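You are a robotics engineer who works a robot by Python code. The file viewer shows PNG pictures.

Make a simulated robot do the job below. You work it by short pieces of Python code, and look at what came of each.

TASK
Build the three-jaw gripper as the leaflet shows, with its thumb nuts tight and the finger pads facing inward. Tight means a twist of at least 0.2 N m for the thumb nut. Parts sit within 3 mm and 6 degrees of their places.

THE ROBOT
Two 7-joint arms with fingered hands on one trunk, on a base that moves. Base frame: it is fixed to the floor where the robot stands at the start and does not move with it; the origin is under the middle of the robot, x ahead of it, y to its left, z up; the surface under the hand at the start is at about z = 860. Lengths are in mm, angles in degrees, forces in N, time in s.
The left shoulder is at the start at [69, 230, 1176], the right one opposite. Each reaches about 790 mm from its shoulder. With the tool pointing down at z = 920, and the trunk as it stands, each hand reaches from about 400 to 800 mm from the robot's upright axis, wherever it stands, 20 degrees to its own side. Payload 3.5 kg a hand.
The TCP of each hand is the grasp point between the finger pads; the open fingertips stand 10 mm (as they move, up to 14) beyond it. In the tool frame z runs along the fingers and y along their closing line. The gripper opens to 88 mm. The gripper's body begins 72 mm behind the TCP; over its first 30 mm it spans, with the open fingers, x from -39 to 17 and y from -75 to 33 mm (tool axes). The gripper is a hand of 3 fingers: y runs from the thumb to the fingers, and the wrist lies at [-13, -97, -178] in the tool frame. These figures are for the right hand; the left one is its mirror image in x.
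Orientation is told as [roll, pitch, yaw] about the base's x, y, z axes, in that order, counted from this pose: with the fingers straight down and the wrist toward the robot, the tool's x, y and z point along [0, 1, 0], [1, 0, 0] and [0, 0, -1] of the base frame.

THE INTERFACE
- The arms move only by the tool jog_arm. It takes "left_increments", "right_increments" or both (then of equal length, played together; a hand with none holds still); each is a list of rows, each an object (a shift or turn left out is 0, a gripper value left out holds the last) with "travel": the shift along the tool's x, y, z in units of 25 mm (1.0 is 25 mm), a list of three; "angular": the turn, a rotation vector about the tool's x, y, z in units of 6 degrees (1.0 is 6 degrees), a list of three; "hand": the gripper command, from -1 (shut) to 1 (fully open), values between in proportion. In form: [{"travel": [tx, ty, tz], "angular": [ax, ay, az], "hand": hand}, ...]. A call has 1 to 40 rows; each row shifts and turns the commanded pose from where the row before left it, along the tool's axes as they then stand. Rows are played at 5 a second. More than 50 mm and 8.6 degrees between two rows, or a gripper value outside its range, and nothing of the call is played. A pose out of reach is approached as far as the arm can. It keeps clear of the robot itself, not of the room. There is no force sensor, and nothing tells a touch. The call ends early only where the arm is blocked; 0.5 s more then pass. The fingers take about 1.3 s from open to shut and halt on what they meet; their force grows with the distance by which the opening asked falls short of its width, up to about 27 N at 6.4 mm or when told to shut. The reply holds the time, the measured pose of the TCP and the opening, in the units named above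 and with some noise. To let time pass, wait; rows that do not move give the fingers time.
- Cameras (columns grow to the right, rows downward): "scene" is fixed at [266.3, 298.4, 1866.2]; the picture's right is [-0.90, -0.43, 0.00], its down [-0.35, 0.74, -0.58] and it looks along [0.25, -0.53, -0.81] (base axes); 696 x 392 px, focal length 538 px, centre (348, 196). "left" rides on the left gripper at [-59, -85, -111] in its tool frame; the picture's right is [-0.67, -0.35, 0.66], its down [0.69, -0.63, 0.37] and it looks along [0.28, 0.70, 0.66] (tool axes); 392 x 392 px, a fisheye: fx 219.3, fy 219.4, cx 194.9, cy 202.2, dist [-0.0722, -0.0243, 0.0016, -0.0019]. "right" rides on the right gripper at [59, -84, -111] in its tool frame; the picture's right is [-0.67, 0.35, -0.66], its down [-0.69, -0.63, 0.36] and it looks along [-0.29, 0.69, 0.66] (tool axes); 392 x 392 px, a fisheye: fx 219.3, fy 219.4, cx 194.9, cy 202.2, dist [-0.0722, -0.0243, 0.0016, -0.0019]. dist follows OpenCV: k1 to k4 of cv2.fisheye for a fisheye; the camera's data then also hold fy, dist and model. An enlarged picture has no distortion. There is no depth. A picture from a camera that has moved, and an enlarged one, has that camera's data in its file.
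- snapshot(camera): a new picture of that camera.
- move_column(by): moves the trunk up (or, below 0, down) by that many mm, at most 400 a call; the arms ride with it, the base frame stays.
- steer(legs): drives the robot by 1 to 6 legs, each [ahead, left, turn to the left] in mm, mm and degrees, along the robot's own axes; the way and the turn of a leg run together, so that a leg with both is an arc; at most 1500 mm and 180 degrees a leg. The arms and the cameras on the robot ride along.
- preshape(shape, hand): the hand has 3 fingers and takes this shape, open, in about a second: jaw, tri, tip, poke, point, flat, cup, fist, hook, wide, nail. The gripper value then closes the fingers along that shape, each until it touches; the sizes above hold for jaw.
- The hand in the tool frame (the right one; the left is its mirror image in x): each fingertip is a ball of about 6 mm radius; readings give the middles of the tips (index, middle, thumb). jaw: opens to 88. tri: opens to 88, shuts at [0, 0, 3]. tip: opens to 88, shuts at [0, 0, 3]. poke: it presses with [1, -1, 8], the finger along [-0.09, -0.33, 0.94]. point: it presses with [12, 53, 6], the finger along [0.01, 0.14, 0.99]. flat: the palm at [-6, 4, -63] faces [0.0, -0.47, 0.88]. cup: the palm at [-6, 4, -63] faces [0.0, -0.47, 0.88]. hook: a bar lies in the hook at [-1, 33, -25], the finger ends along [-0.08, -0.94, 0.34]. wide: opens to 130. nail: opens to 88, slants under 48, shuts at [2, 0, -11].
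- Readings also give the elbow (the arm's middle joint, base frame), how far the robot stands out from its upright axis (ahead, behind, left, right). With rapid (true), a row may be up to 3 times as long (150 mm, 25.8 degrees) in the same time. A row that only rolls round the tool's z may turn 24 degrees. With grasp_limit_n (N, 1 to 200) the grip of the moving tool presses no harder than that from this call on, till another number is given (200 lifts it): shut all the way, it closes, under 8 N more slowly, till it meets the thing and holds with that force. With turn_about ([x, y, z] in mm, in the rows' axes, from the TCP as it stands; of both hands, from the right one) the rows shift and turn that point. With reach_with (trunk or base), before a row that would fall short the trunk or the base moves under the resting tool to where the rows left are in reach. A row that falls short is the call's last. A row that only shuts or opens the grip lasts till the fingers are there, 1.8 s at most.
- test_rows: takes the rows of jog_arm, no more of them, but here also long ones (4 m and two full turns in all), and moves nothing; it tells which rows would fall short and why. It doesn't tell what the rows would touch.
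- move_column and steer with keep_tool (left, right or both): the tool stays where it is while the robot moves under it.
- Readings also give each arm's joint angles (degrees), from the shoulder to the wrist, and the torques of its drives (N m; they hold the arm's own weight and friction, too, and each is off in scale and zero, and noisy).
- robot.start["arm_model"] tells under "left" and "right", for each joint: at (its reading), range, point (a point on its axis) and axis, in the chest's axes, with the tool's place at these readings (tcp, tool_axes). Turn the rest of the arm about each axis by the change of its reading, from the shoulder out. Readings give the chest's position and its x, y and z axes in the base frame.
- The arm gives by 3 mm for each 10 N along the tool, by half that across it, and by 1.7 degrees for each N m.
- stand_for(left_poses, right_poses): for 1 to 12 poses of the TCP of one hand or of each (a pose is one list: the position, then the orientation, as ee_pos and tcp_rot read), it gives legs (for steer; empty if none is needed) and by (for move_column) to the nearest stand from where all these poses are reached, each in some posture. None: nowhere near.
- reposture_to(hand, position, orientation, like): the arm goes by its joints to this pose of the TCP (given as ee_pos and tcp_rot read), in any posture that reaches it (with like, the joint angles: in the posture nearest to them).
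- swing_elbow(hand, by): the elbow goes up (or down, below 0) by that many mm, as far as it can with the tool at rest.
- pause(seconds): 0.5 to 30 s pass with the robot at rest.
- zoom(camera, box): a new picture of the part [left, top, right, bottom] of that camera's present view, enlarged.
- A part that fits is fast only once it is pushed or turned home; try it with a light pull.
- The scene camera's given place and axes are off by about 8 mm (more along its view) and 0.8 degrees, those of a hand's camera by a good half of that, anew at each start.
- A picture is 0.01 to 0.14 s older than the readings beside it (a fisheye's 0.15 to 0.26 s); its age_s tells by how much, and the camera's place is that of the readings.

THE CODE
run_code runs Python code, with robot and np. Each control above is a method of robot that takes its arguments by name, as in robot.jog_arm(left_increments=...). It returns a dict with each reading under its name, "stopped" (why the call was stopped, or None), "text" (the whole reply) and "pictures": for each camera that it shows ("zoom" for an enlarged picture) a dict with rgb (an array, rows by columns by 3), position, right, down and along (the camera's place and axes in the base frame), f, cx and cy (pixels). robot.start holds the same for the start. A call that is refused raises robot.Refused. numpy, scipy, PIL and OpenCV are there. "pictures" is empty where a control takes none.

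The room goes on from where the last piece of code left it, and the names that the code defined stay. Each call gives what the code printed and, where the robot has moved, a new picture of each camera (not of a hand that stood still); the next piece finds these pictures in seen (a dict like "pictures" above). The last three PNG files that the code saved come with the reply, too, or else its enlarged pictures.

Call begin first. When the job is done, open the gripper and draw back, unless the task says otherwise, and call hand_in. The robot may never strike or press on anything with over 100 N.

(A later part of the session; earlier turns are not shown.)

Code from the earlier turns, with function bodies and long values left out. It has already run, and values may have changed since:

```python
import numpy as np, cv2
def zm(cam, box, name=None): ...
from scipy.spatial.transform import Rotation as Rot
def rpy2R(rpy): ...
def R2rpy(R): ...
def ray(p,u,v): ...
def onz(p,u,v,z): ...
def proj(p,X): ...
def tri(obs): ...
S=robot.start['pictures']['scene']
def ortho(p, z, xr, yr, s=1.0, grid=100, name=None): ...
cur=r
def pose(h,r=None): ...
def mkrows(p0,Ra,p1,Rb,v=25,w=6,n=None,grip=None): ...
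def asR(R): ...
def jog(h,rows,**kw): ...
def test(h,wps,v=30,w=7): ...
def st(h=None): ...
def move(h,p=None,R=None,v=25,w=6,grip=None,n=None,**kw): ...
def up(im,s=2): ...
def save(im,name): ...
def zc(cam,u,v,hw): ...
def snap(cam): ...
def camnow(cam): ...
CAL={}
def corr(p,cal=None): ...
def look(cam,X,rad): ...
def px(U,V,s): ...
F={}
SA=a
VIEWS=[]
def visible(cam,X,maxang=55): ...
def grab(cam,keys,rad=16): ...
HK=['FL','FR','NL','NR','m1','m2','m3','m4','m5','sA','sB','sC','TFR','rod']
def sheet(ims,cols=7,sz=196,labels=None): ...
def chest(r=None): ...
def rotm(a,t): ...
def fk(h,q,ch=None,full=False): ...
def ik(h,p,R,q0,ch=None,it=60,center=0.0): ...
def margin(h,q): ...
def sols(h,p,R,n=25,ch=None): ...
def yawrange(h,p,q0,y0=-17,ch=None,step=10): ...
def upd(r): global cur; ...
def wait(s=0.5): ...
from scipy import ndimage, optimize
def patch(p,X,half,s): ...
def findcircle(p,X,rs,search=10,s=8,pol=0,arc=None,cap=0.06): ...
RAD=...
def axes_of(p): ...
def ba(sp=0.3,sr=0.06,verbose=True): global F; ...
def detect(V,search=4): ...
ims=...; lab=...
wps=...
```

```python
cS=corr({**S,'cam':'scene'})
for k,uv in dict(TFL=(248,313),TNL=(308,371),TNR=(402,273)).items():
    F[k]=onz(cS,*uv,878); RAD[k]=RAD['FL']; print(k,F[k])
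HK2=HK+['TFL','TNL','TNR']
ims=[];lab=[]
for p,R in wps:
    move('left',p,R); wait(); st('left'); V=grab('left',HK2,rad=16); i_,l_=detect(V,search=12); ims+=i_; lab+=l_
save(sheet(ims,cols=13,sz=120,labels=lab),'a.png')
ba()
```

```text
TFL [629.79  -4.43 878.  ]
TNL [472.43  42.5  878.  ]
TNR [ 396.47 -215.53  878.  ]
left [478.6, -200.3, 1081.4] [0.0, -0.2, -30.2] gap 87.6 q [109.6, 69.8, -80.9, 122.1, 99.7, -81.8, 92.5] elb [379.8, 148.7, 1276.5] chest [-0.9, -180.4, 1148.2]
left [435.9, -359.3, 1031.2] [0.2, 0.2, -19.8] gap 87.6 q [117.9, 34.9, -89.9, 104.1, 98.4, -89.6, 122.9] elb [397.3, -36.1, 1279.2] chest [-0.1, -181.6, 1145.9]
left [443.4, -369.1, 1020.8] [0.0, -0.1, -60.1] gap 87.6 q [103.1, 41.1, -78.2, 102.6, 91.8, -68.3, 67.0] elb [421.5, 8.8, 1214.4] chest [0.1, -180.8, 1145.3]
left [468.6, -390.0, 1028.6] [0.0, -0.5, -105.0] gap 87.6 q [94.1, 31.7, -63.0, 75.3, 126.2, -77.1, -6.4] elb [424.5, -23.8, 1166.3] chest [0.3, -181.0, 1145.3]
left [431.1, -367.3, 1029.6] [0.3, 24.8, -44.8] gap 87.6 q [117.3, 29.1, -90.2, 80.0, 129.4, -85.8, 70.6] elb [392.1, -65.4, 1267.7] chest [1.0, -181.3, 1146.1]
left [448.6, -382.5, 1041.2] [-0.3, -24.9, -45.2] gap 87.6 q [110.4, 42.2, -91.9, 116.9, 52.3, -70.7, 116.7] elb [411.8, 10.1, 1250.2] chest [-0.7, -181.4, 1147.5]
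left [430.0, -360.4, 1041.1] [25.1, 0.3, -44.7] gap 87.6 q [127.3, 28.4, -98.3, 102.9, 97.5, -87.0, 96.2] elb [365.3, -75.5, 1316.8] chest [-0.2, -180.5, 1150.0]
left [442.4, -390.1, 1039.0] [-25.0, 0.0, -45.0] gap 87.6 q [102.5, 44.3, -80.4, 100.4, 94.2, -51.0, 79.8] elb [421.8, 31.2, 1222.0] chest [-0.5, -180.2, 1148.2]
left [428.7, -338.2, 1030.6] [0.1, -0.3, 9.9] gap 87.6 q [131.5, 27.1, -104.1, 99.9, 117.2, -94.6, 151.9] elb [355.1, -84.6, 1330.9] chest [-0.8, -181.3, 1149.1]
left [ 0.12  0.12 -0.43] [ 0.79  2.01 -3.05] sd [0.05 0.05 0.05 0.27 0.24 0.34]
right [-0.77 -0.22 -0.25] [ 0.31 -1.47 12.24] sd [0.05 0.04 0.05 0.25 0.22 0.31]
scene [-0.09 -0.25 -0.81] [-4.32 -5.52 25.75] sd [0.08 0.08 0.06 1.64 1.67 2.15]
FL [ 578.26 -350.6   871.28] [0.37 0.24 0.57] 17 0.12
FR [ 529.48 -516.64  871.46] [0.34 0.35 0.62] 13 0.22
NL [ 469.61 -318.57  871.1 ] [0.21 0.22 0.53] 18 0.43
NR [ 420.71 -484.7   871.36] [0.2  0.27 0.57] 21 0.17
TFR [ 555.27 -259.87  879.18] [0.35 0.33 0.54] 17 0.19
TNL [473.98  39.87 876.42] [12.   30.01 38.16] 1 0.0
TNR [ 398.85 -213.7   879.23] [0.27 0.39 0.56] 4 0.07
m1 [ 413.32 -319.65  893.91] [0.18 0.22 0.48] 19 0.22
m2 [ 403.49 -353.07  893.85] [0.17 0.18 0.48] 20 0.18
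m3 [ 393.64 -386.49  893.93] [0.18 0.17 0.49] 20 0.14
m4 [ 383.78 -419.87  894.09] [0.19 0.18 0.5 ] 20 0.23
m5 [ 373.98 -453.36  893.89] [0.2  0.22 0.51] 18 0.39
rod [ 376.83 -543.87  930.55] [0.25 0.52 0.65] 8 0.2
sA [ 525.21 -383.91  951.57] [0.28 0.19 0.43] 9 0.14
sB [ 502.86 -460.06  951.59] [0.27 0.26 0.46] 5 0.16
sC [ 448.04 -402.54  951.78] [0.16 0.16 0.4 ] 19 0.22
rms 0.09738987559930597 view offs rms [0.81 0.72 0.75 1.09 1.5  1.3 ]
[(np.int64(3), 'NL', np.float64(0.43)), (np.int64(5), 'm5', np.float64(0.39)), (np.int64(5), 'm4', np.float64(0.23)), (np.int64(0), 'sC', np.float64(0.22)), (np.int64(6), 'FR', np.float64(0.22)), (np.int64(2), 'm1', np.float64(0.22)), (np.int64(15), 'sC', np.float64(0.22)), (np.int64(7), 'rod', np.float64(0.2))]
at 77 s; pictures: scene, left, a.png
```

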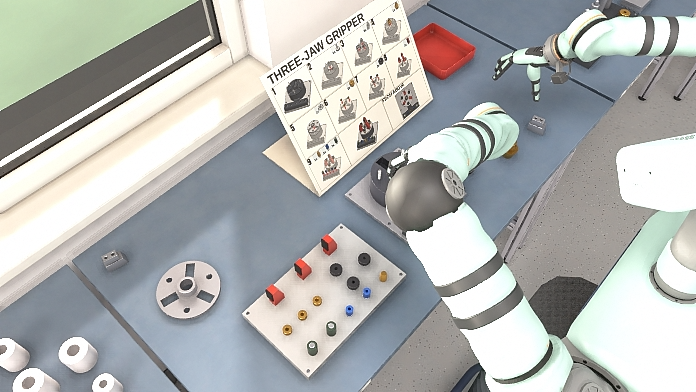

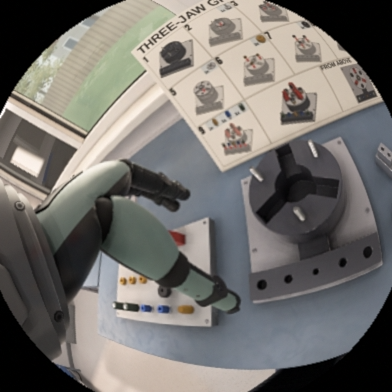

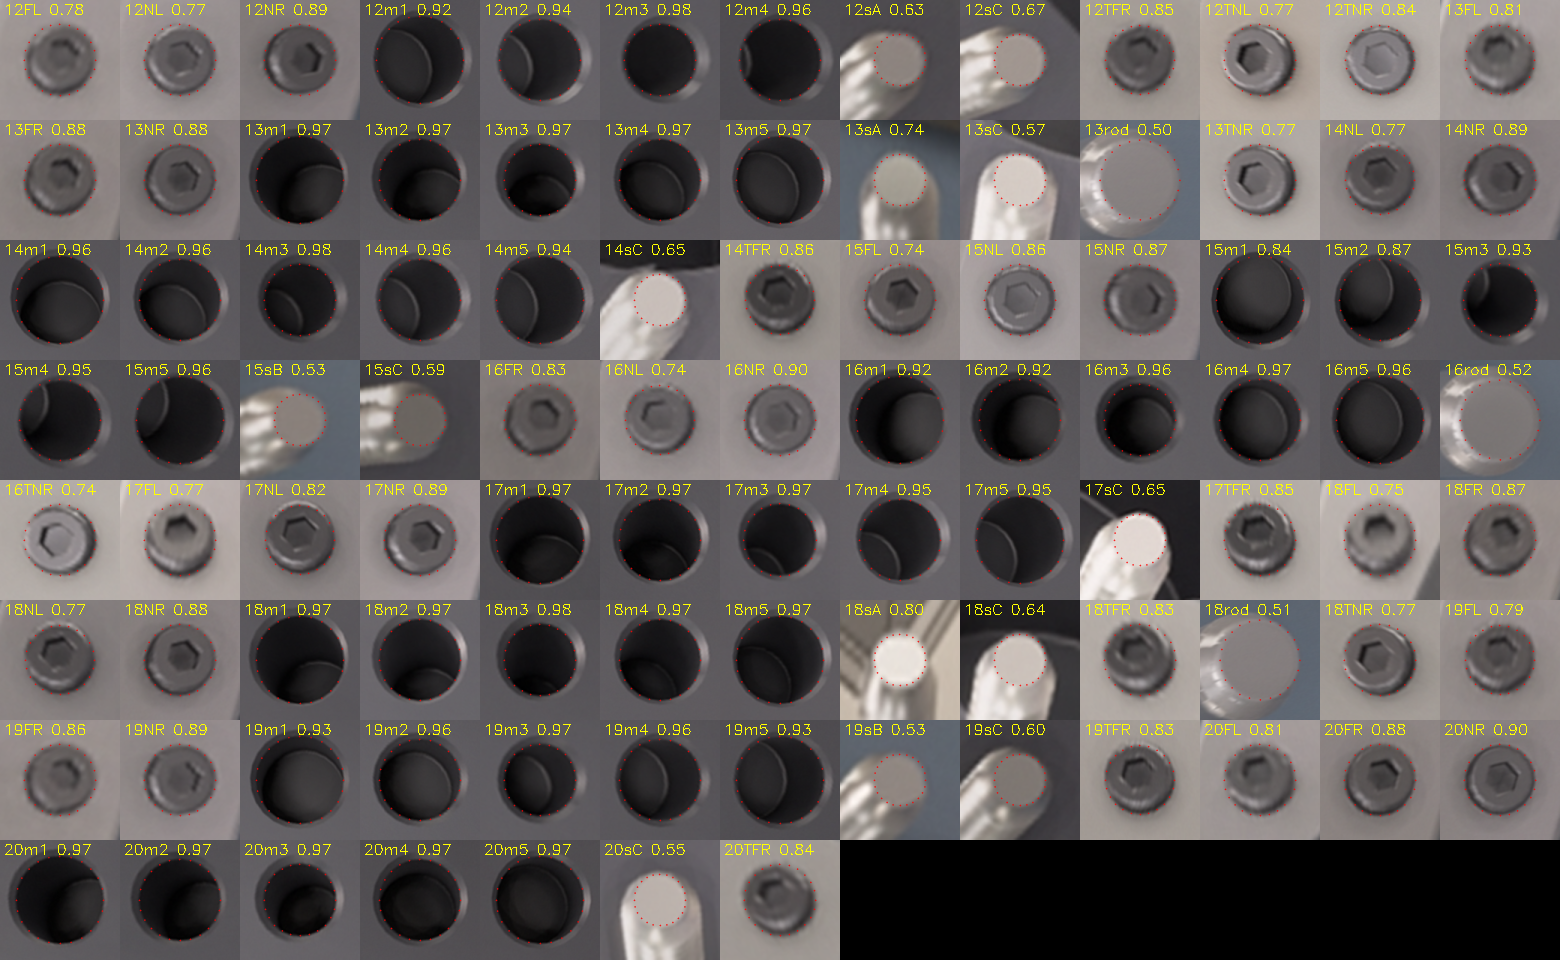

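```python
BIAS={}
DIST=[('m1','m5',140,0.1),('NL','NR',174,0.1),('FL','FR',174,0.1)]
def ba(sp=0.3,sr=0.05,verbose=True,usedist=True,sb=1.5):
    global F
    cams=sorted({V['cam'] for V in VIEWS}); keys=sorted({k for V in VIEWS for k in V['d']})
    ob=[]
    for vi,V in enumerate(VIEWS):
        for k,d in V['d'].items():
            p=V['z'][k]; M=axes_of(p); dc=np.array([(d['uv'][0]-p['cx'])/p['f'],(d['uv'][1]-p['cy'])/p['f'],1]); dc/=np.linalg.norm(dc)
            ob.append((vi,cams.index(V['cam']),keys.index(k),np.array(p['position']),M,dc))
    VI=np.array([o[0] for o in ob]);CI=np.array([o[1] for o in ob]);KI=np.array([o[2] for o in ob]);P=np.array([o[3] for o in ob]);M=np.array([o[4] for o in ob]);D=np.array([o[5] for o in ob])
    nc,nk,nv=len(cams),len(keys),len(VIEWS)
    vs=np.array([[np.radians(sr)]*3+[sp]*3 if V['cam']!='scene' else [1e-5]*3+[1e-3]*3 for V in VIEWS])
    isl=(CI==cams.index('left'))[:,None]
    def unpack(x): return x[:6*nc].reshape(nc,6)*[.01,.01,.01,1,1,1],x[6*nc:6*nc+3*nk].reshape(nk,3),x[6*nc+3*nk:-3].reshape(nv,6),x[-3:]
    def errs(x):
        C,X,Vn,B=unpack(x); T=C[CI]+(Vn*vs)[VI]
        o=P+np.einsum('nij,nj->ni',M,T[:,3:])+isl*B; d=np.einsum('nij,nj->ni',M,Rot.from_rotvec(T[:,:3]).apply(D))
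        return np.cross(X[KI]-o,d)
    def f(x):
        C,X,Vn,B=unpack(x); e=errs(x)/0.12; n=np.linalg.norm(e,axis=1,keepdims=True); e=e/np.sqrt(np.sqrt(1+(n/2)**2))
        dd=[(np.linalg.norm(X[keys.index(a)]-X[keys.index(b)])-d)/s for a,b,d,s in DIST] if usedist else []
        return np.r_[e.ravel(),Vn.ravel(),(C/[.015,.015,.015,10,10,10]).ravel(),((X-X0)/50).ravel(),B/sb,dd]
    X0=np.array([F[k] for k in keys])
    x0=np.r_[np.array([CAL.get(c,np.zeros(6))/[.01,.01,.01,1,1,1] for c in cams]).ravel(),X0.ravel(),np.zeros(6*nv),0,0,0]
    s=optimize.least_squares(f,x0,x_scale='jac'); C,X,Vn,B=unpack(s.x); e=np.linalg.norm(errs(s.x),axis=1)
    cov=np.linalg.inv(s.jac.T@s.jac); sd=np.sqrt(np.diag(cov)); BIAS['left']=B
    for i,c in enumerate(cams):
        CAL[c]=C[i]; print(c,np.degrees(C[i,:3]),C[i,3:],'sd',sd[6*i:6*i+6]*[.573,.573,.573,1,1,1])
    for i,k in enumerate(keys):
        F[k]=X[i]
        if verbose: print(k,X[i],sd[6*nc+3*i:6*nc+3*i+3],(KI==i).sum(),e[KI==i].max().round(2))
    for i,V in enumerate(VIEWS): V['dv']=(Vn*vs)[i]
    print('rms',np.sqrt((e**2).mean()),'view offs rms',np.sqrt((Vn**2).mean(0)),'bias',B,sd[-3:],'cost',s.cost,[round(np.linalg.norm(F[a]-F[b]),2) for a,b,_,_ in DIST])
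ba(usedist=False,verbose=False)
ba()
for V in VIEWS:
    if V['cam']!='scene':
        M=axes_of(V['full']); print(V['cam'],V['full']['tcp'][0],R2rpy(V['full']['tcp'][1]).round(0),M@V['dv'][3:],np.degrees(M@V['dv'][:3]))
```

```text
left [ 0.1   0.08 -0.44] [ 0.67  1.79 -1.95] sd [0.04 0.04 0.04 0.32 0.27 0.39]
right [-0.74 -0.23 -0.24] [ 0.36 -1.44 11.08] sd [0.04 0.04 0.04 0.29 0.23 0.34]
scene [-0.09 -0.28 -0.82] [-3.37 -5.18 22.92] sd [0.07 0.07 0.05 1.37 1.41 2.04]
rms 0.08374790274314713 view offs rms [0.83 0.63 0.63 1.04 1.25 1.2 ] bias [-2.12  0.86  1.33] [0.29 0.29 0.53] cost 109.42203339546616 [np.float64(139.65), np.float64(173.52), np.float64(173.41)]
left [ 0.1   0.09 -0.44] [ 0.62  1.79 -2.24] sd [0.04 0.04 0.04 0.32 0.27 0.33]
right [-0.74 -0.23 -0.24] [ 0.33 -1.42 10.85] sd [0.04 0.04 0.04 0.29 0.23 0.3 ]
scene [-0.1  -0.29 -0.82] [-3.59 -5.15 20.06] sd [0.07 0.07 0.05 1.35 1.39 0.77]
FL [ 578.17 -350.01  870.93] [0.23 0.22 0.42] 17 0.15
FR [ 529.3  -516.94  870.97] [0.24 0.22 0.44] 13 0.2
NL [ 468.96 -317.87  870.83] [0.21 0.19 0.4 ] 18 0.45
NR [ 419.94 -484.83  870.89] [0.2  0.2  0.41] 21 0.16
TFR [ 555.01 -258.87  878.94] [0.25 0.22 0.42] 17 0.21
TNL [472.82  41.41 877.27] [12.   30.04 38.13] 1 0.0
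TNR [ 397.84 -212.62  878.96] [0.26 0.24 0.48] 4 0.05
m1 [ 412.4  -318.99  893.76] [0.2  0.19 0.4 ] 19 0.15
m2 [ 402.55 -352.55  893.66] [0.19 0.19 0.4 ] 20 0.15
m3 [ 392.67 -386.13  893.7 ] [0.19 0.19 0.4 ] 20 0.12
m4 [ 382.79 -419.68  893.82] [0.19 0.19 0.4 ] 20 0.19
m5 [ 372.95 -453.33  893.59] [0.19 0.2  0.41] 18 0.37
rod [ 375.83 -544.18  930.53] [0.23 0.36 0.55] 8 0.15
sA [ 524.85 -383.49  951.63] [0.22 0.2  0.4 ] 9 0.16
sB [ 502.36 -459.99  951.68] [0.23 0.22 0.43] 5 0.1
sC [ 447.34 -402.24  951.81] [0.18 0.18 0.39] 19 0.17
rms 0.08377926700075637 view offs rms [0.85 0.64 0.62 1.08 1.25 1.21] bias [-2.16  0.95  1.26] [0.29 0.28 0.53] cost 110.7763016338752 [np.float64(140.02), np.float64(174.01), np.float64(173.94)]
right [ 424.2 -485.3 1045.6] [  0.   0. -17.] [-0.16  0.15  0.56] [-0.05  0.06 -0.07]
right [ 429.1 -429.7 1070.6] [ -0.   0. -17.] [-0.11  0.24  0.43] [ 0.01 -0.02  0.01]
right [ 422.6 -419.9 1020.1] [  0.   0. -42.] [0.44 0.57 0.39] [ 0.05 -0.06 -0.05]
right [ 438.5 -428.9 1016. ] [ 0. -0. 20.] [-0.05 -0.57 -0.39] [-0.04  0.01  0.05]
right [ 460.4 -422.3 1028.9] [ 0.  0. 60.] [-0.42  0.23  0.44] [0.   0.01 0.08]
right [ 468.4 -397.8 1020. ] [-0. -0. 95.] [0.03 0.17 0.56] [ 0.04 -0.01  0.06]
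right [ 450.8 -430.  1040. ] [ 0. -0. 20.] [-0.46 -0.21 -0.95] [-0.    0.05 -0.03]
right [ 397.7 -420.1 1020.1] [-0. 25. -0.] [ 0.27  0.34 -0.46] [ 0.05 -0.    0.03]
right [ 452.4 -420.3 1039.7] [  0. -28.  -5.] [-0.03 -0.25  0.29] [ 0.02 -0.02 -0.03]
right [ 432.5 -381.2 1040. ] [28.  0.  0.] [ 0.16 -0.13 -0.77] [-0.03  0.01 -0.04]
right [ 426.1 -439.8 1040. ] [-25.  -0.  10.] [ 0.41 -0.57 -0.15] [-0.02 -0.03 -0.  ]
left [ 478.6 -200.3 1081.4] [  0.  -0. -30.] [-0.05  0.27  0.6 ] [ 0.01 -0.01  0.05]
left [ 435.9 -359.3 1031.2] [  0.   0. -20.] [0.23 0.34 0.27] [ 0.03 -0.02  0.03]
left [ 443.4 -369.1 1020.8] [ -0.  -0. -60.] [0.28 0.22 0.16] [ 0.   -0.05 -0.  ]
left [ 468.6 -390.  1028.6] [   0.   -0. -105.] [ 0.01  0.05 -0.35] [ 0.02 -0.    0.02]
left [ 431.1 -367.3 1029.6] [  0.  25. -45.] [-0.22 -0.36 -0.68] [-0.01  0.08 -0.03]
left [ 448.6 -382.5 1041.2] [ -0. -25. -45.] [ 0.03 -0.03 -0.46] [ 0.    0.02 -0.01]
left [ 430.  -360.4 1041.1] [ 25.   0. -45.] [-0.25  0.2   0.03] [-0.04 -0.   -0.05]
left [ 442.4 -390.1 1039. ] [-25.   0. -45.] [ 0.1  -0.6   0.45] [-0.05 -0.05 -0.02]
left [ 428.7 -338.2 1030.6] [ 0. -0. 10.] [-0.22 -0.05  0.03] [-0.01  0.05  0.04]
at 77 s; pictures: none, as the robot has not moved
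```

```python
LOC={}   # cam -> (time, rotvec world, shift world, pivot)
def corr(p,useloc=True):
    p=p.get('raw',p); cal=CAL.get(p['cam'])
    q=dict(p); M=axes_of(p); M2=M@Rot.from_rotvec(cal[:3]).as_matrix(); pos=np.array(p['position'])+M@cal[3:6]
    lc=LOCS.get((p['cam'],p.get('t'))) if useloc else None
    if lc is not None: M2=Rot.from_rotvec(lc[:3]).as_matrix()@M2; pos=pos+lc[3:]
    else: pos=pos+BIAS.get(p['cam'],0)
    q['position']=pos; q['right'],q['down'],q['along']=M2.T; q['raw']=p
    return q
LOCS={}
def snap(cam):
    p=robot.snapshot(camera=cam)['pictures'][cam]; p['cam']=cam; p['t']=cur['time_s']
    if cam!='scene': p['tcp']=pose(cam)
    return p
_zc0=zc
def zc(cam,u,v,hw):
    p=_zc0(cam,u,v,hw); p['t']=cur['time_s']; return p
_camcache={}
LM=['FL','FR','NL','NR','m1','m2','m3','m4','m5','sA','sB','sC','TFR','TNR']
def handmask(cam):
    return None
def localize(cam,keys=None,search=3.5,show=None,maxang=58,quiet=False):
    key=(cam,cur['time_s']); LOCS.pop(key,None); ob=[];ims=[];lab=[]
    for k in (keys or LM):
        if not visible(cam,F[k],maxang): continue
        c=corr(camnow(cam)); dv=F[k]-c['position']
        if -dv[2]/np.linalg.norm(dv)<0.3: continue
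        p=look(cam,F[k],8); d=findcircle(p,F[k],RAD[k],search=search,s=8)
        if d['score']>(0.55 if k[0] in 'sr' else 0.73): ob.append((k,p,d)); ims.append(d['vis']); lab.append('%s %.2f'%(k,d['score']))
    if show and ims: save(sheet(ims,cols=8,sz=130,labels=lab),show)
    if len(ob)<2: print('localize: too few',len(ob)); return None
    o=corr(camnow(cam))['position']; b0=BIAS.get(cam,np.zeros(3))
    D=np.array([ray(p,*d['uv'])[1] for k,p,d in ob]); X=np.array([F[k] for k,p,d in ob])
    def er(x): return np.cross(X-o-x[3:],Rot.from_rotvec(x[:3]).apply(D))
    def f(x):
        e=er(x)/0.12; n=np.linalg.norm(e,axis=1,keepdims=True); e=e/np.sqrt(np.sqrt(1+(n/1.5)**2))
        return np.r_[e.ravel(),x[:3]/np.radians(0.08),x[3:]/1.2]
    x=optimize.least_squares(f,np.zeros(6),x_scale=[1e-3]*3+[1]*3).x
    LOCS[key]=np.r_[x[:3],x[3:]+b0]
    if not quiet: print('loc',cam,[k for k,_,_ in ob],'rot',np.degrees(x[:3]),'shift',x[3:]+b0,'res',np.linalg.norm(er(x),axis=1).max().round(2))
    return x
def tcp_true(cam):
    p,R=pose(cam); lc=LOCS.get((cam,cur['time_s']))
    if lc is None: return p+BIAS.get(cam,0),R
    raw=camnow(cam); o=np.array(raw['position'])+axes_of(raw)@CAL[cam][3:]; Q=Rot.from_rotvec(lc[:3]).as_matrix()
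    return o+lc[3:]+Q@(p-o),Q@R
HC=(F['sA']+F['sB']+F['sC'])/3; print(HC)
dm=F['m5']-F['m1']; HY=np.degrees(np.arctan2(dm[1],dm[0]))+90; print(HY,[np.degrees(np.arctan2(*(F[k]-HC)[1::-1])) for k in ['sA','sB','sC']],[np.linalg.norm(F[k]-HC) for k in ['sA','sB','sC']])
localize('left')
a=look('left',[HC[0],HC[1],925],66); save(up(a['rgb'],3),'a.png')
save(up(SA['rgb'],2),'b.png')
```

```text
[ 491.51 -415.24  951.7 ]
-16.36332715512181 [np.float64(43.60784669754958), np.float64(-76.37349624550323), np.float64(163.60349656044508)] [np.float64(46.03220164239493), np.float64(46.04483703527138), np.float64(46.05158144650298)]
loc left ['FL', 'FR', 'NR', 'm1', 'm2', 'm3', 'm4', 'm5', 'sC', 'TFR'] rot [-0.01  0.04  0.04] shift [-2.42  0.89  1.31] res 0.05
at 77 s; pictures: a.png, b.png
```

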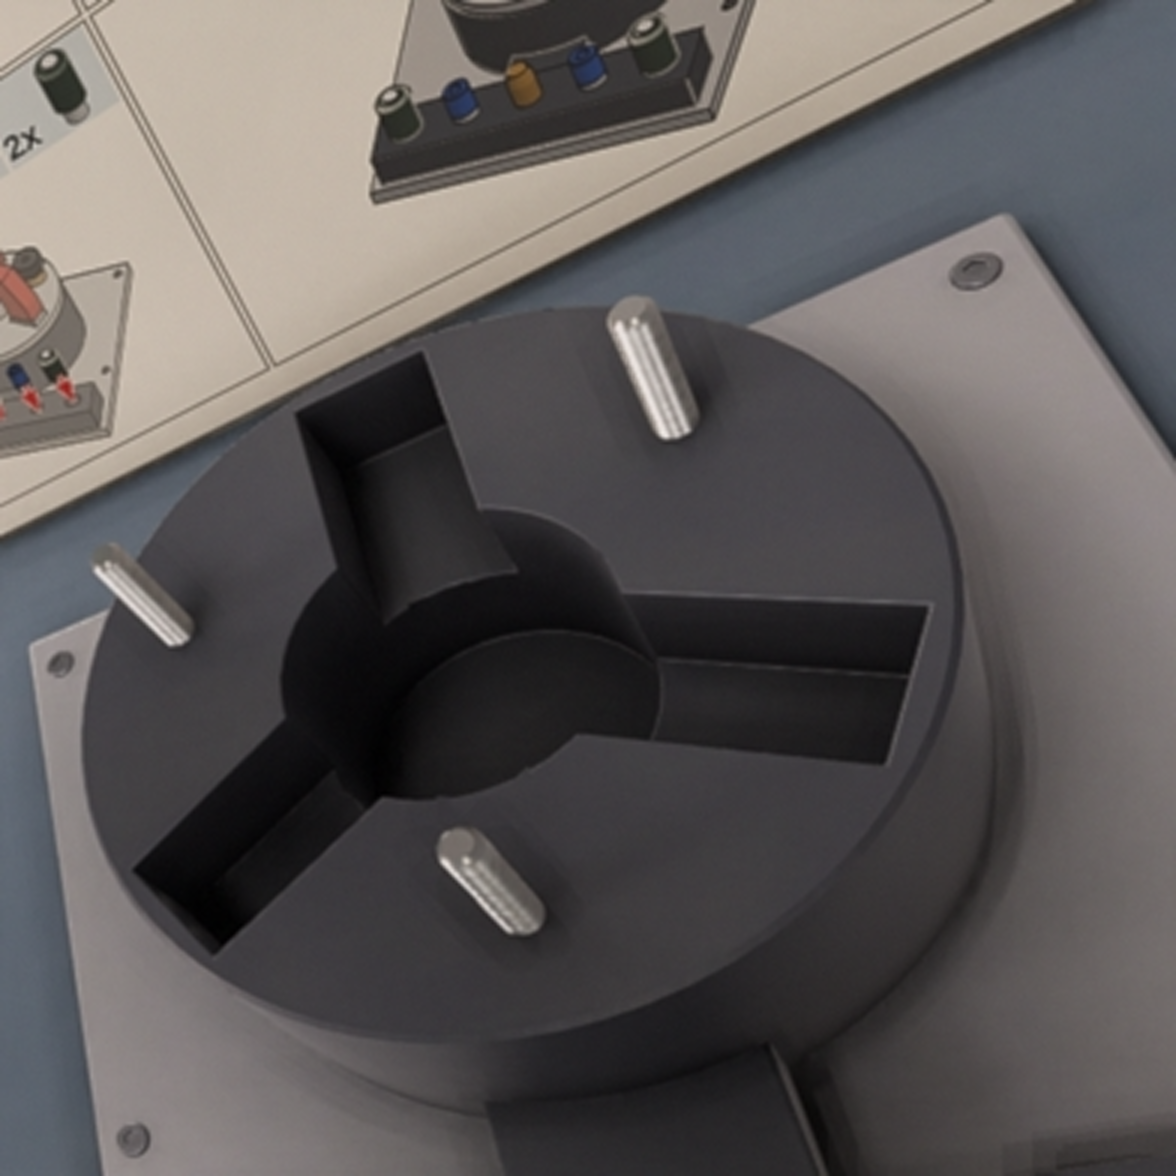

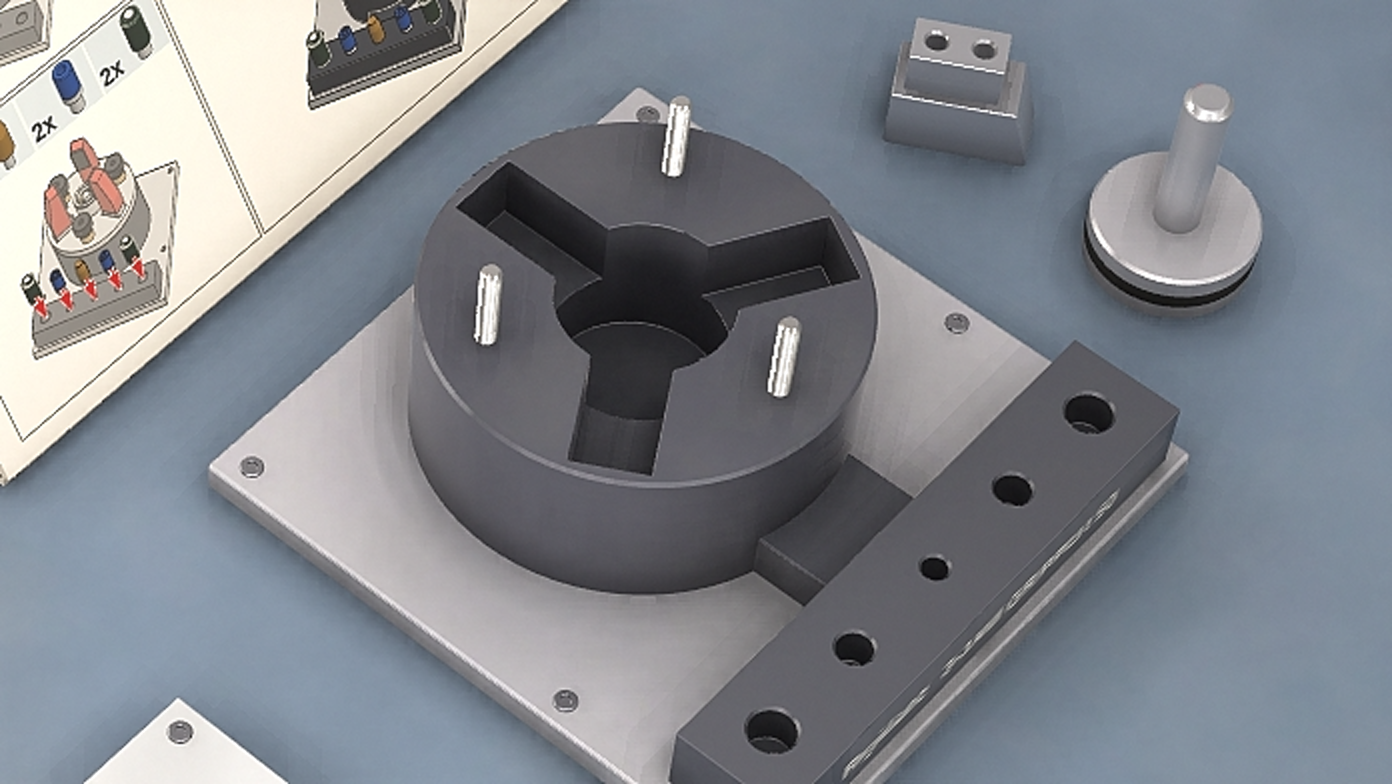

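```python
def Rz(a): return Rot.from_euler('z',a,degrees=True).as_matrix()
def H(ang,r,t,z): 
    v=Rz(HY+ang)@np.array([r,t,0]); return np.array([HC[0]+v[0],HC[1]+v[1],z])
SAc=corr({**SA,'cam':'scene'})
obs=[(a,3,0,1,(297,413)),(a,3,0,-1,(423,351)),(a,3,-120,1,(932,603)),(a,3,-120,-1,(887,764)),(a,3,120,1,(217,955)),(a,3,120,-1,(134,871)),
(SAc,2,0,1,(455,206)),(SAc,2,0,-1,(510,161)),(SAc,2,-120,1,(831,217)),(SAc,2,-120,-1,(861,277)),(SAc,2,120,1,(652,475)),(SAc,2,120,-1,(569,460))]
def f(x): return np.concatenate([proj(p,H(an,x[0],sg*x[1]/2,x[2]))[0]-px(*uv,s) for p,s,an,sg,uv in obs])
s=optimize.least_squares(f,[60,22,928]); print(s.x,f(s.x))
ZT=s.x[2]
for uv in [(481,510),(623,592),(578,735),(383,797),(287,718),(282,690),(950,560),(400,1030)]:
    X=onz(a,*px(*uv,3),ZT); print(uv,np.linalg.norm((X-HC)[:2]))
def zat(p,uv,s,X):  # height at which the ray passes closest to the vertical line through X
    o,d=ray(p,*px(*uv,s)); t=((np.array(X)[:2]-o[:2])@d[:2])/(d[:2]@d[:2]); Q=o+t*d; return Q[2],np.linalg.norm(Q[:2]-np.array(X)[:2])
print('slot floor',zat(a,(443,424),3,H(0,s.x[0],-s.x[1]/2,0)),zat(a,(907,674),3,H(-120,s.x[0],s.x[1]/2,0)))
def zrad(p,uv,s,C,r,far=True):
    o,d=ray(p,*px(*uv,s)); w=o[:2]-np.array(C)[:2]; A=d[:2]@d[:2];B=2*w@d[:2];Cc=w@w-r*r; t=(-B+(1 if far else -1)*np.sqrt(B*B-4*A*Cc))/(2*A); return (o+t*d)[2]
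print('bore floor',zrad(a,(550,630),3,HC,24.5),zrad(SAc,(640,322),2,HC,24.5))
```

```text
[ 58.47  22.45 922.29] [-0.36 -0.35  0.01 -0.34 -0.71  1.12 -0.26  0.18 -0.76  0.31 -0.36 -0.41 -0.04  0.46 -1.15 -0.14 -0.77 -0.42 -0.26  0.22 -0.52  0.11 -0.99  0.03]
(481, 510) 25.108636876693296
(623, 592) 25.485448845235076
(578, 735) 25.48072038721322
(383, 797) 25.397726534769195
(287, 718) 25.391225885737512
(282, 690) 25.3560106661242
(950, 560) 61.88533760069501
(400, 1030) 61.39379342902406
slot floor (np.float64(901.9928890783498), np.float64(3.245207626942937)) (np.float64(904.3621272957032), np.float64(4.098586602411489))
bore floor 880.4064252250014 879.5272798409228
at 77 s; pictures: none, as the robot has not moved
```

```python
move('left',[480,-120,1060],[0,0,-17]); st('left')
move('right',[400,-590,1010],[0,0,-17]); wait(); st('right')
localize('right')
P1=look('right',[376,-544,895],48); P2=look('right',[440,-560,878],32); P3=look('right',[290,-630,885],36)
Q1=look('scene',[376,-544,895],48); Q2=look('scene',[440,-560,878],32); Q3=look('scene',[290,-630,885],36)
def crop(p): return p['rgb'][:,152:544]
save(np.hstack([up(P1['rgb']),up(crop(Q1))]),'a.png');save(np.hstack([up(P2['rgb']),up(crop(Q2))]),'b.png');save(np.hstack([up(P3['rgb']),up(crop(Q3))]),'c.png')
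```

```text
left [480.2, -120.3, 1058.7] [-0.2, 0.1, -16.9] gap 87.6 q [120.0, 82.2, -99.3, 131.3, 95.0, -77.2, 102.0] elb [333.0, 199.5, 1294.6] chest [-0.2, -179.7, 1147.9]
right [401.0, -589.3, 1010.2] [-0.3, 0.2, -17.1] gap 87.7 q [72.1, 82.5, -55.7, 117.9, 89.0, -82.6, 82.0] elb [52.9, -717.9, 1181.3] chest [1.0, -179.0, 1148.1]
loc right ['FR', 'NR', 'm5', 'sA', 'sB'] rot [ 0.   -0.02 -0.02] shift [-1.28 -0.08  1.03] res 0.13
at 81 s; pictures: scene, right, left, a.png, b.png, c.png
```

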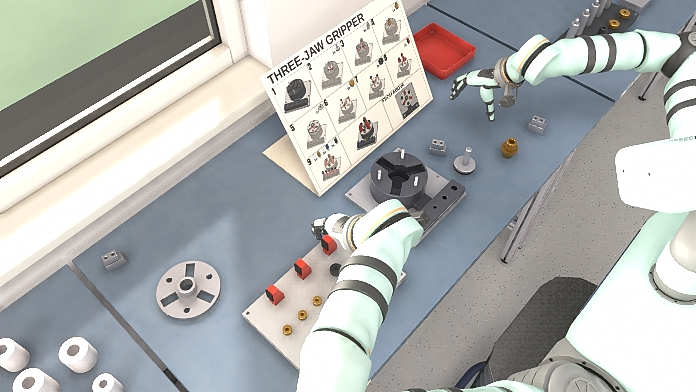

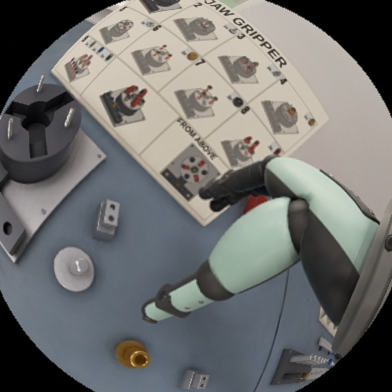

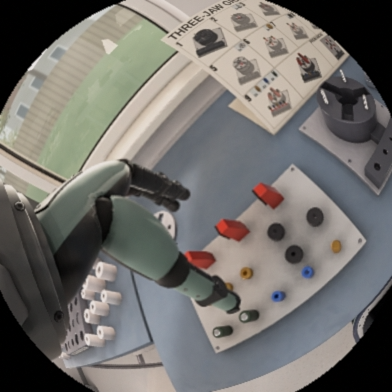

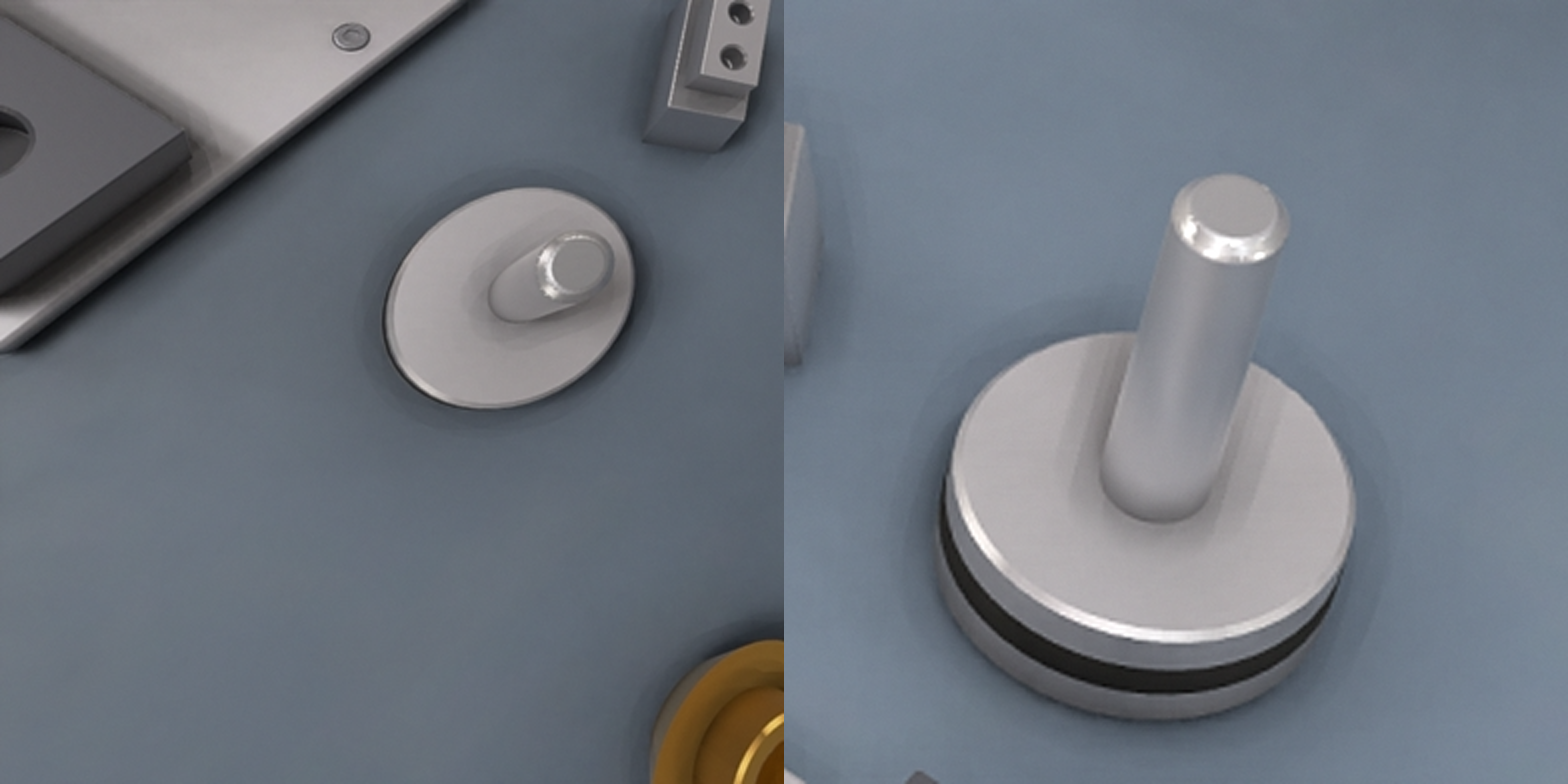

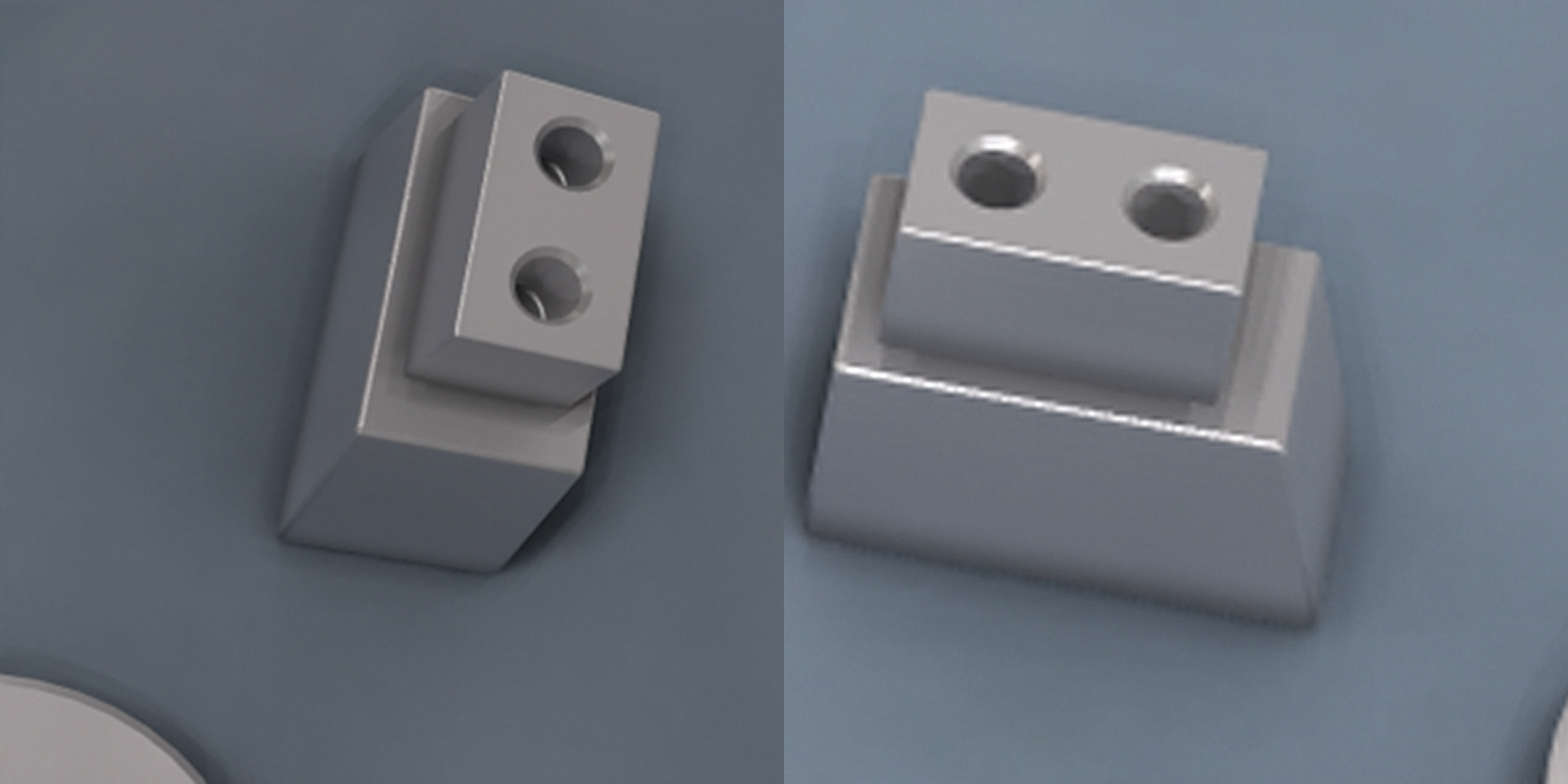

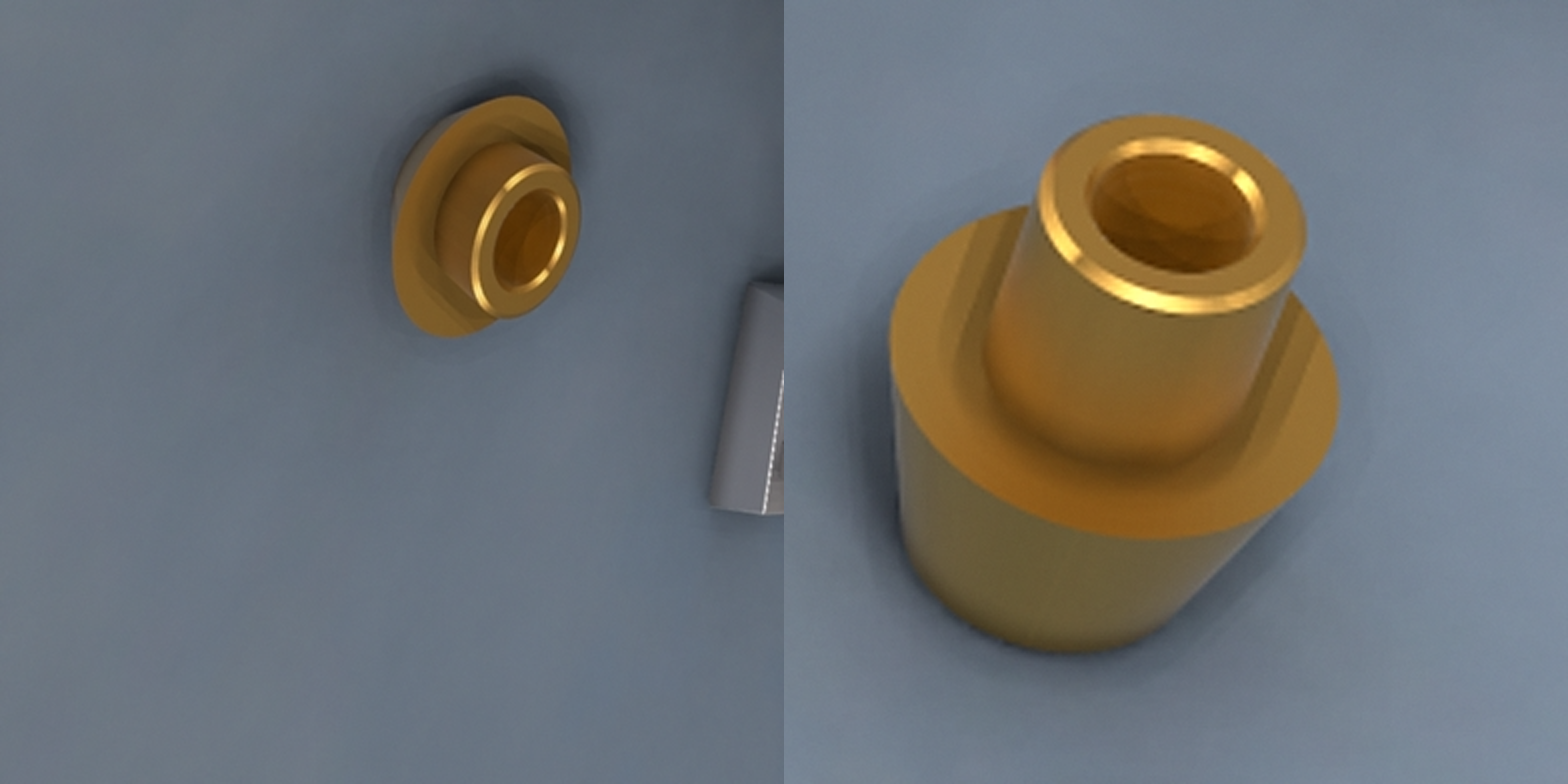

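```python
def T2(P,Q,a,b):  # side-by-side picture, right half is cropped scene zoom
    return tri([(P,*px(*a,2)),(Q,px(b[0]-784,b[1],2)[0]+152,px(*b,2)[1])])
def sq(b): return (b[0]-784+304,b[1])
pts=dict(t_fl=((506,70),(901,229)),t_fr=((659,114),(928,91)),t_nr=((622,368),(1268,152)),t_nl=((456,335),(1238,292)),s_fl=((427,88),(837,367)),s_nl=((359,431),(1281,446)),s_nr=((584,471),(1317,253)),b_nl=((279,541),(1315,626)),b_nr=((498,573),(1349,440)),h1=((574,154),(998,172)),h2=((551,285),(1171,203)))
X={}
for k,(a_,b_) in pts.items():
    X[k],res=T2(P2,Q2,a_,b_); print(k,X[k],res)
ax=X['h1']-X['h2']; ya=np.degrees(np.arctan2(ax[1],ax[0])); c=(X['h1']+X['h2'])/2; print(ya,c)
for k in X: print(k,Rz(-ya)@(X[k]-c))
print('b_fl',Rz(-ya)@(onz(Q2,*px(*sq((808,530)),2),862)-c))
print('rod',T2(P1,Q1,(578,263),(1231,205)))
print('cone',T2(P3,Q3,(531,240),(1176,204)))
C=T2(P3,Q3,(531,240),(1176,204))[0]
for z in np.arange(880,896,2.):
    d1=findcircle(Q3,[C[0],C[1],z],np.arange(17,22,.1),search=4,s=5); print(z,d1['C'],d1['r'],d1['score'])
for z in np.arange(872,880,2.):
    d1=findcircle(Q1,[375.8,-544.2,z],np.arange(22,26,.1),search=4,s=5); print(z,d1['C'],d1['r'],d1['score'])
```

```text
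t_fl [ 463.09 -550.74  896.38] [0.19 0.19]
t_fr [ 466.52 -565.89  896.1 ] [0.23 0.23]
t_nr [ 439.63 -572.01  896.22] [0.46 0.46]
t_nl [ 436.41 -556.97  895.8 ] [0.16 0.16]
s_fl [ 465.2  -547.15  881.84] [0.11 0.11]
s_nl [ 429.84 -555.43  881.6 ] [0.06 0.06]
s_nr [ 434.56 -576.41  881.58] [0.29 0.29]
b_nl [ 424.07 -556.79  860.44] [0.15 0.15]
b_nr [ 428.96 -577.95  859.53] [0.56 0.56]
h1 [ 458.17 -559.86  896.43] [0.14 0.14]
h2 [ 444.46 -562.81  896.63] [0.2 0.2]
12.137895832246585 [ 451.32 -561.33  896.53]
t_fl [13.73  7.88 -0.15]
t_fr [13.91 -7.66 -0.42]
t_nr [-13.67  -7.99  -0.31]
t_nl [-13.66   7.4   -0.73]
s_fl [ 16.55  10.95 -14.68]
s_nl [-19.76  10.28 -14.93]
s_nr [-19.55 -11.22 -14.94]
b_nl [-25.68  10.16 -36.09]
b_nr [-25.35 -11.55 -37.  ]
h1 [ 7.02 -0.   -0.1 ]
h2 [-7.02 -0.    0.1 ]
b_fl [ 16.24  11.66 -34.53]
rod (array([ 376.08, -543.77,  930.63]), array([0.14, 0.14]))
cone (array([ 295.98, -630.63,  907.4 ]), array([0.1, 0.1]))
880.0 [ 296.14 -634.83  880.  ] 20.40000000000005 0.680330753326416
882.0 [ 296.14 -633.02  882.  ] 20.40000000000005 0.7149107456207275
884.0 [ 296.1 -631.1  884. ] 20.300000000000047 0.7115604877471924
886.0 [ 296.07 -629.23  886.  ] 20.300000000000047 0.7124289274215698
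888.0 [ 296.03 -627.35  888.  ] 20.300000000000047 0.7132067680358887
890.0 [ 296.11 -626.43  890.  ] 20.800000000000054 0.3922486901283264
892.0 [ 295.15 -631.3   892.  ] 17.1 0.2003406435251236
894.0 [ 294.98 -629.25  894.  ] 17.200000000000003 0.2017211616039276
872.0 [ 376.17 -548.2   872.  ] 24.80000000000004 0.7566878795623779
874.0 [ 375.97 -546.67  874.  ] 24.80000000000004 0.8345162272453308
876.0 [ 375.77 -544.97  876.  ] 24.80000000000004 0.8352952599525452
878.0 [ 375.56 -543.27  878.  ] 24.70000000000004 0.83468097448349
at 81 s; pictures: none, as the robot has not moved
```

```python
def grip(h,gap=None,val=None,full=88.,**kw):
    v=val if val is not None else float(np.clip(gap/(full/2)-1,-1,1))
    r=upd(robot.jog_arm(**{h+'_increments':[{'hand':float(v)}]},**kw))
    print(h,'gap',r[h+'_finger_gap'],r[h+'_fingertips']); return r
grip('right',36); grip('right',14); wait()
p,R=pose('right')
a=look('scene',p+[0,0,25],70); b=look('right',p,30); c=look('left',p+[0,0,25],70)
save(np.hstack([up(crop(a)),up(b['rgb'])]),'a.png'); save(up(c['rgb']),'b.png')
```

```text
right gap 36.4 [[4.8, 24.1, 3.8], [-9.2, 24.2, 3.3], [0.3, -23.2, 2.3]]
right gap 12.6 [[5.0, 7.7, 1.8], [-8.7, 11.1, 3.3], [1.6, -6.4, 0.2]]
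at 85 s; pictures: scene, right, a.png, b.png
```

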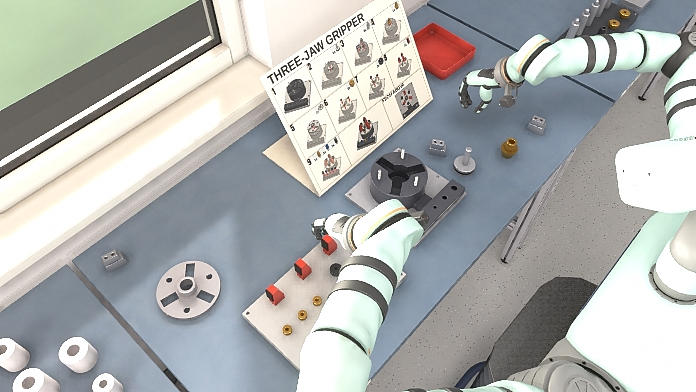

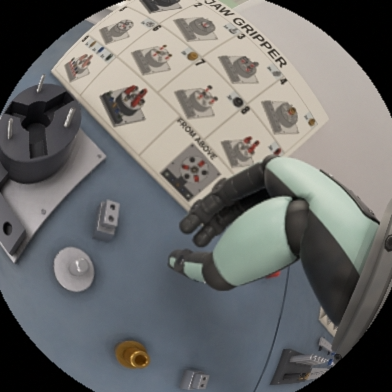

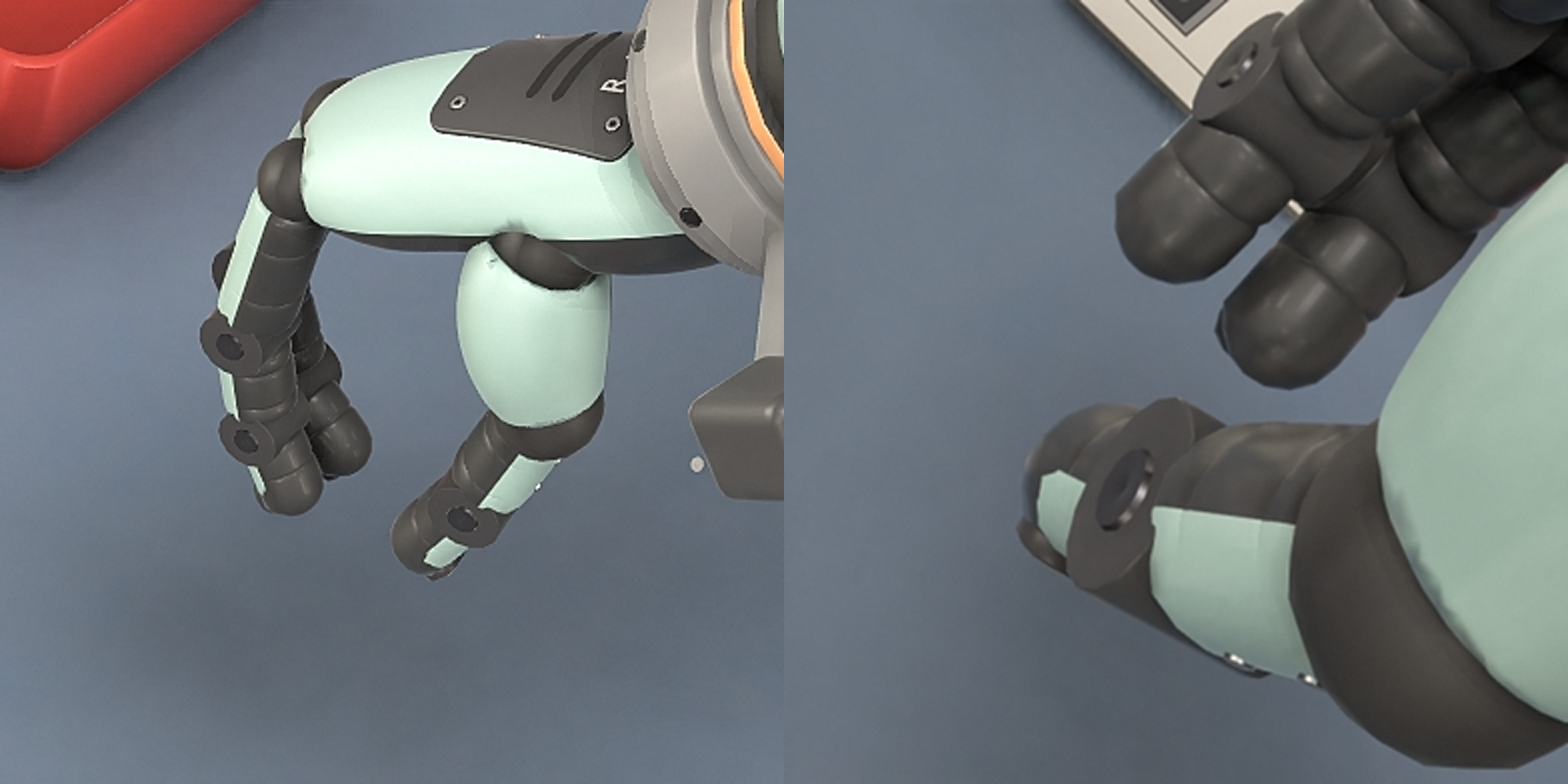

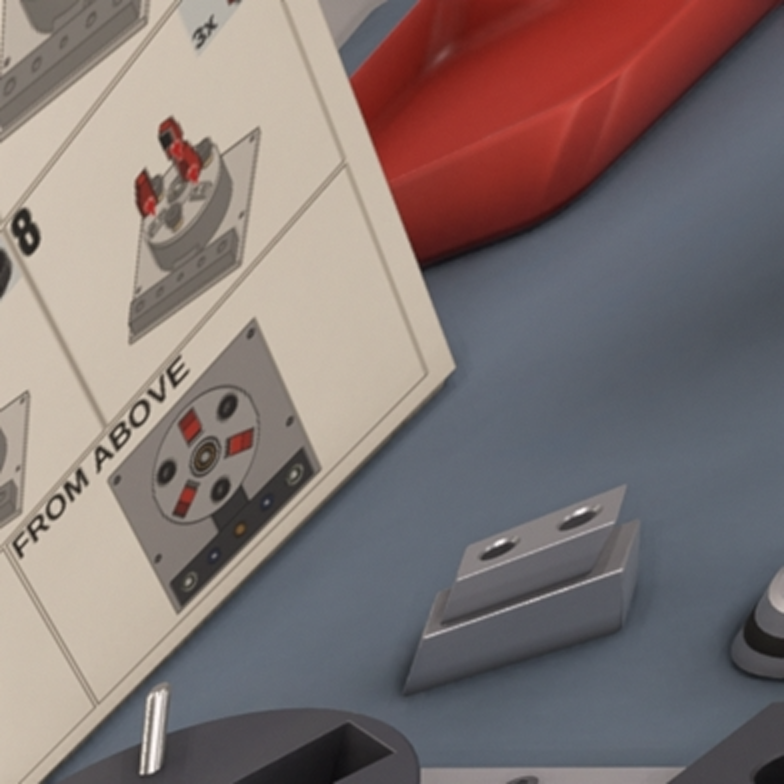

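```python
def tips(h): print(h,'gap',cur[h+'_finger_gap'],cur[h+'_fingertips'])
tips('right')
for g in [30,20,10,26]:
    grip('right',g); wait(); tips('right')
```

```text
right gap 13.5 [[5.2, 13.0, 2.8], [-8.2, 13.7, 4.4], [0.1, -12.5, 2.1]]
right gap 28.8 [[4.6, 21.2, 3.5], [-9.2, 20.9, 3.7], [-0.9, -22.6, 2.0]]
right gap 29.2 [[4.6, 21.2, 3.5], [-9.2, 20.9, 3.7], [-0.9, -22.6, 2.0]]
right gap 20.3 [[5.0, 14.4, 3.0], [-9.0, 16.8, 3.4], [0.0, -16.0, 2.1]]
right gap 20.8 [[4.5, 16.0, 3.2], [-9.0, 16.8, 3.4], [0.1, -16.7, 1.4]]
right gap 9.7 [[5.1, 7.0, 2.2], [-8.8, 7.7, 1.8], [1.1, -5.1, 0.9]]
right gap 8.9 [[5.0, 10.5, 4.3], [-9.3, 10.6, 3.6], [0.5, -12.4, 2.6]]
right gap 23.9 [[4.7, 19.3, 3.9], [-8.7, 19.1, 2.9], [0.0, -18.7, 3.2]]
right gap 24.0 [[4.7, 19.3, 3.9], [-8.7, 19.1, 2.9], [0.0, -18.7, 3.2]]
at 91 s; pictures: scene, right
```

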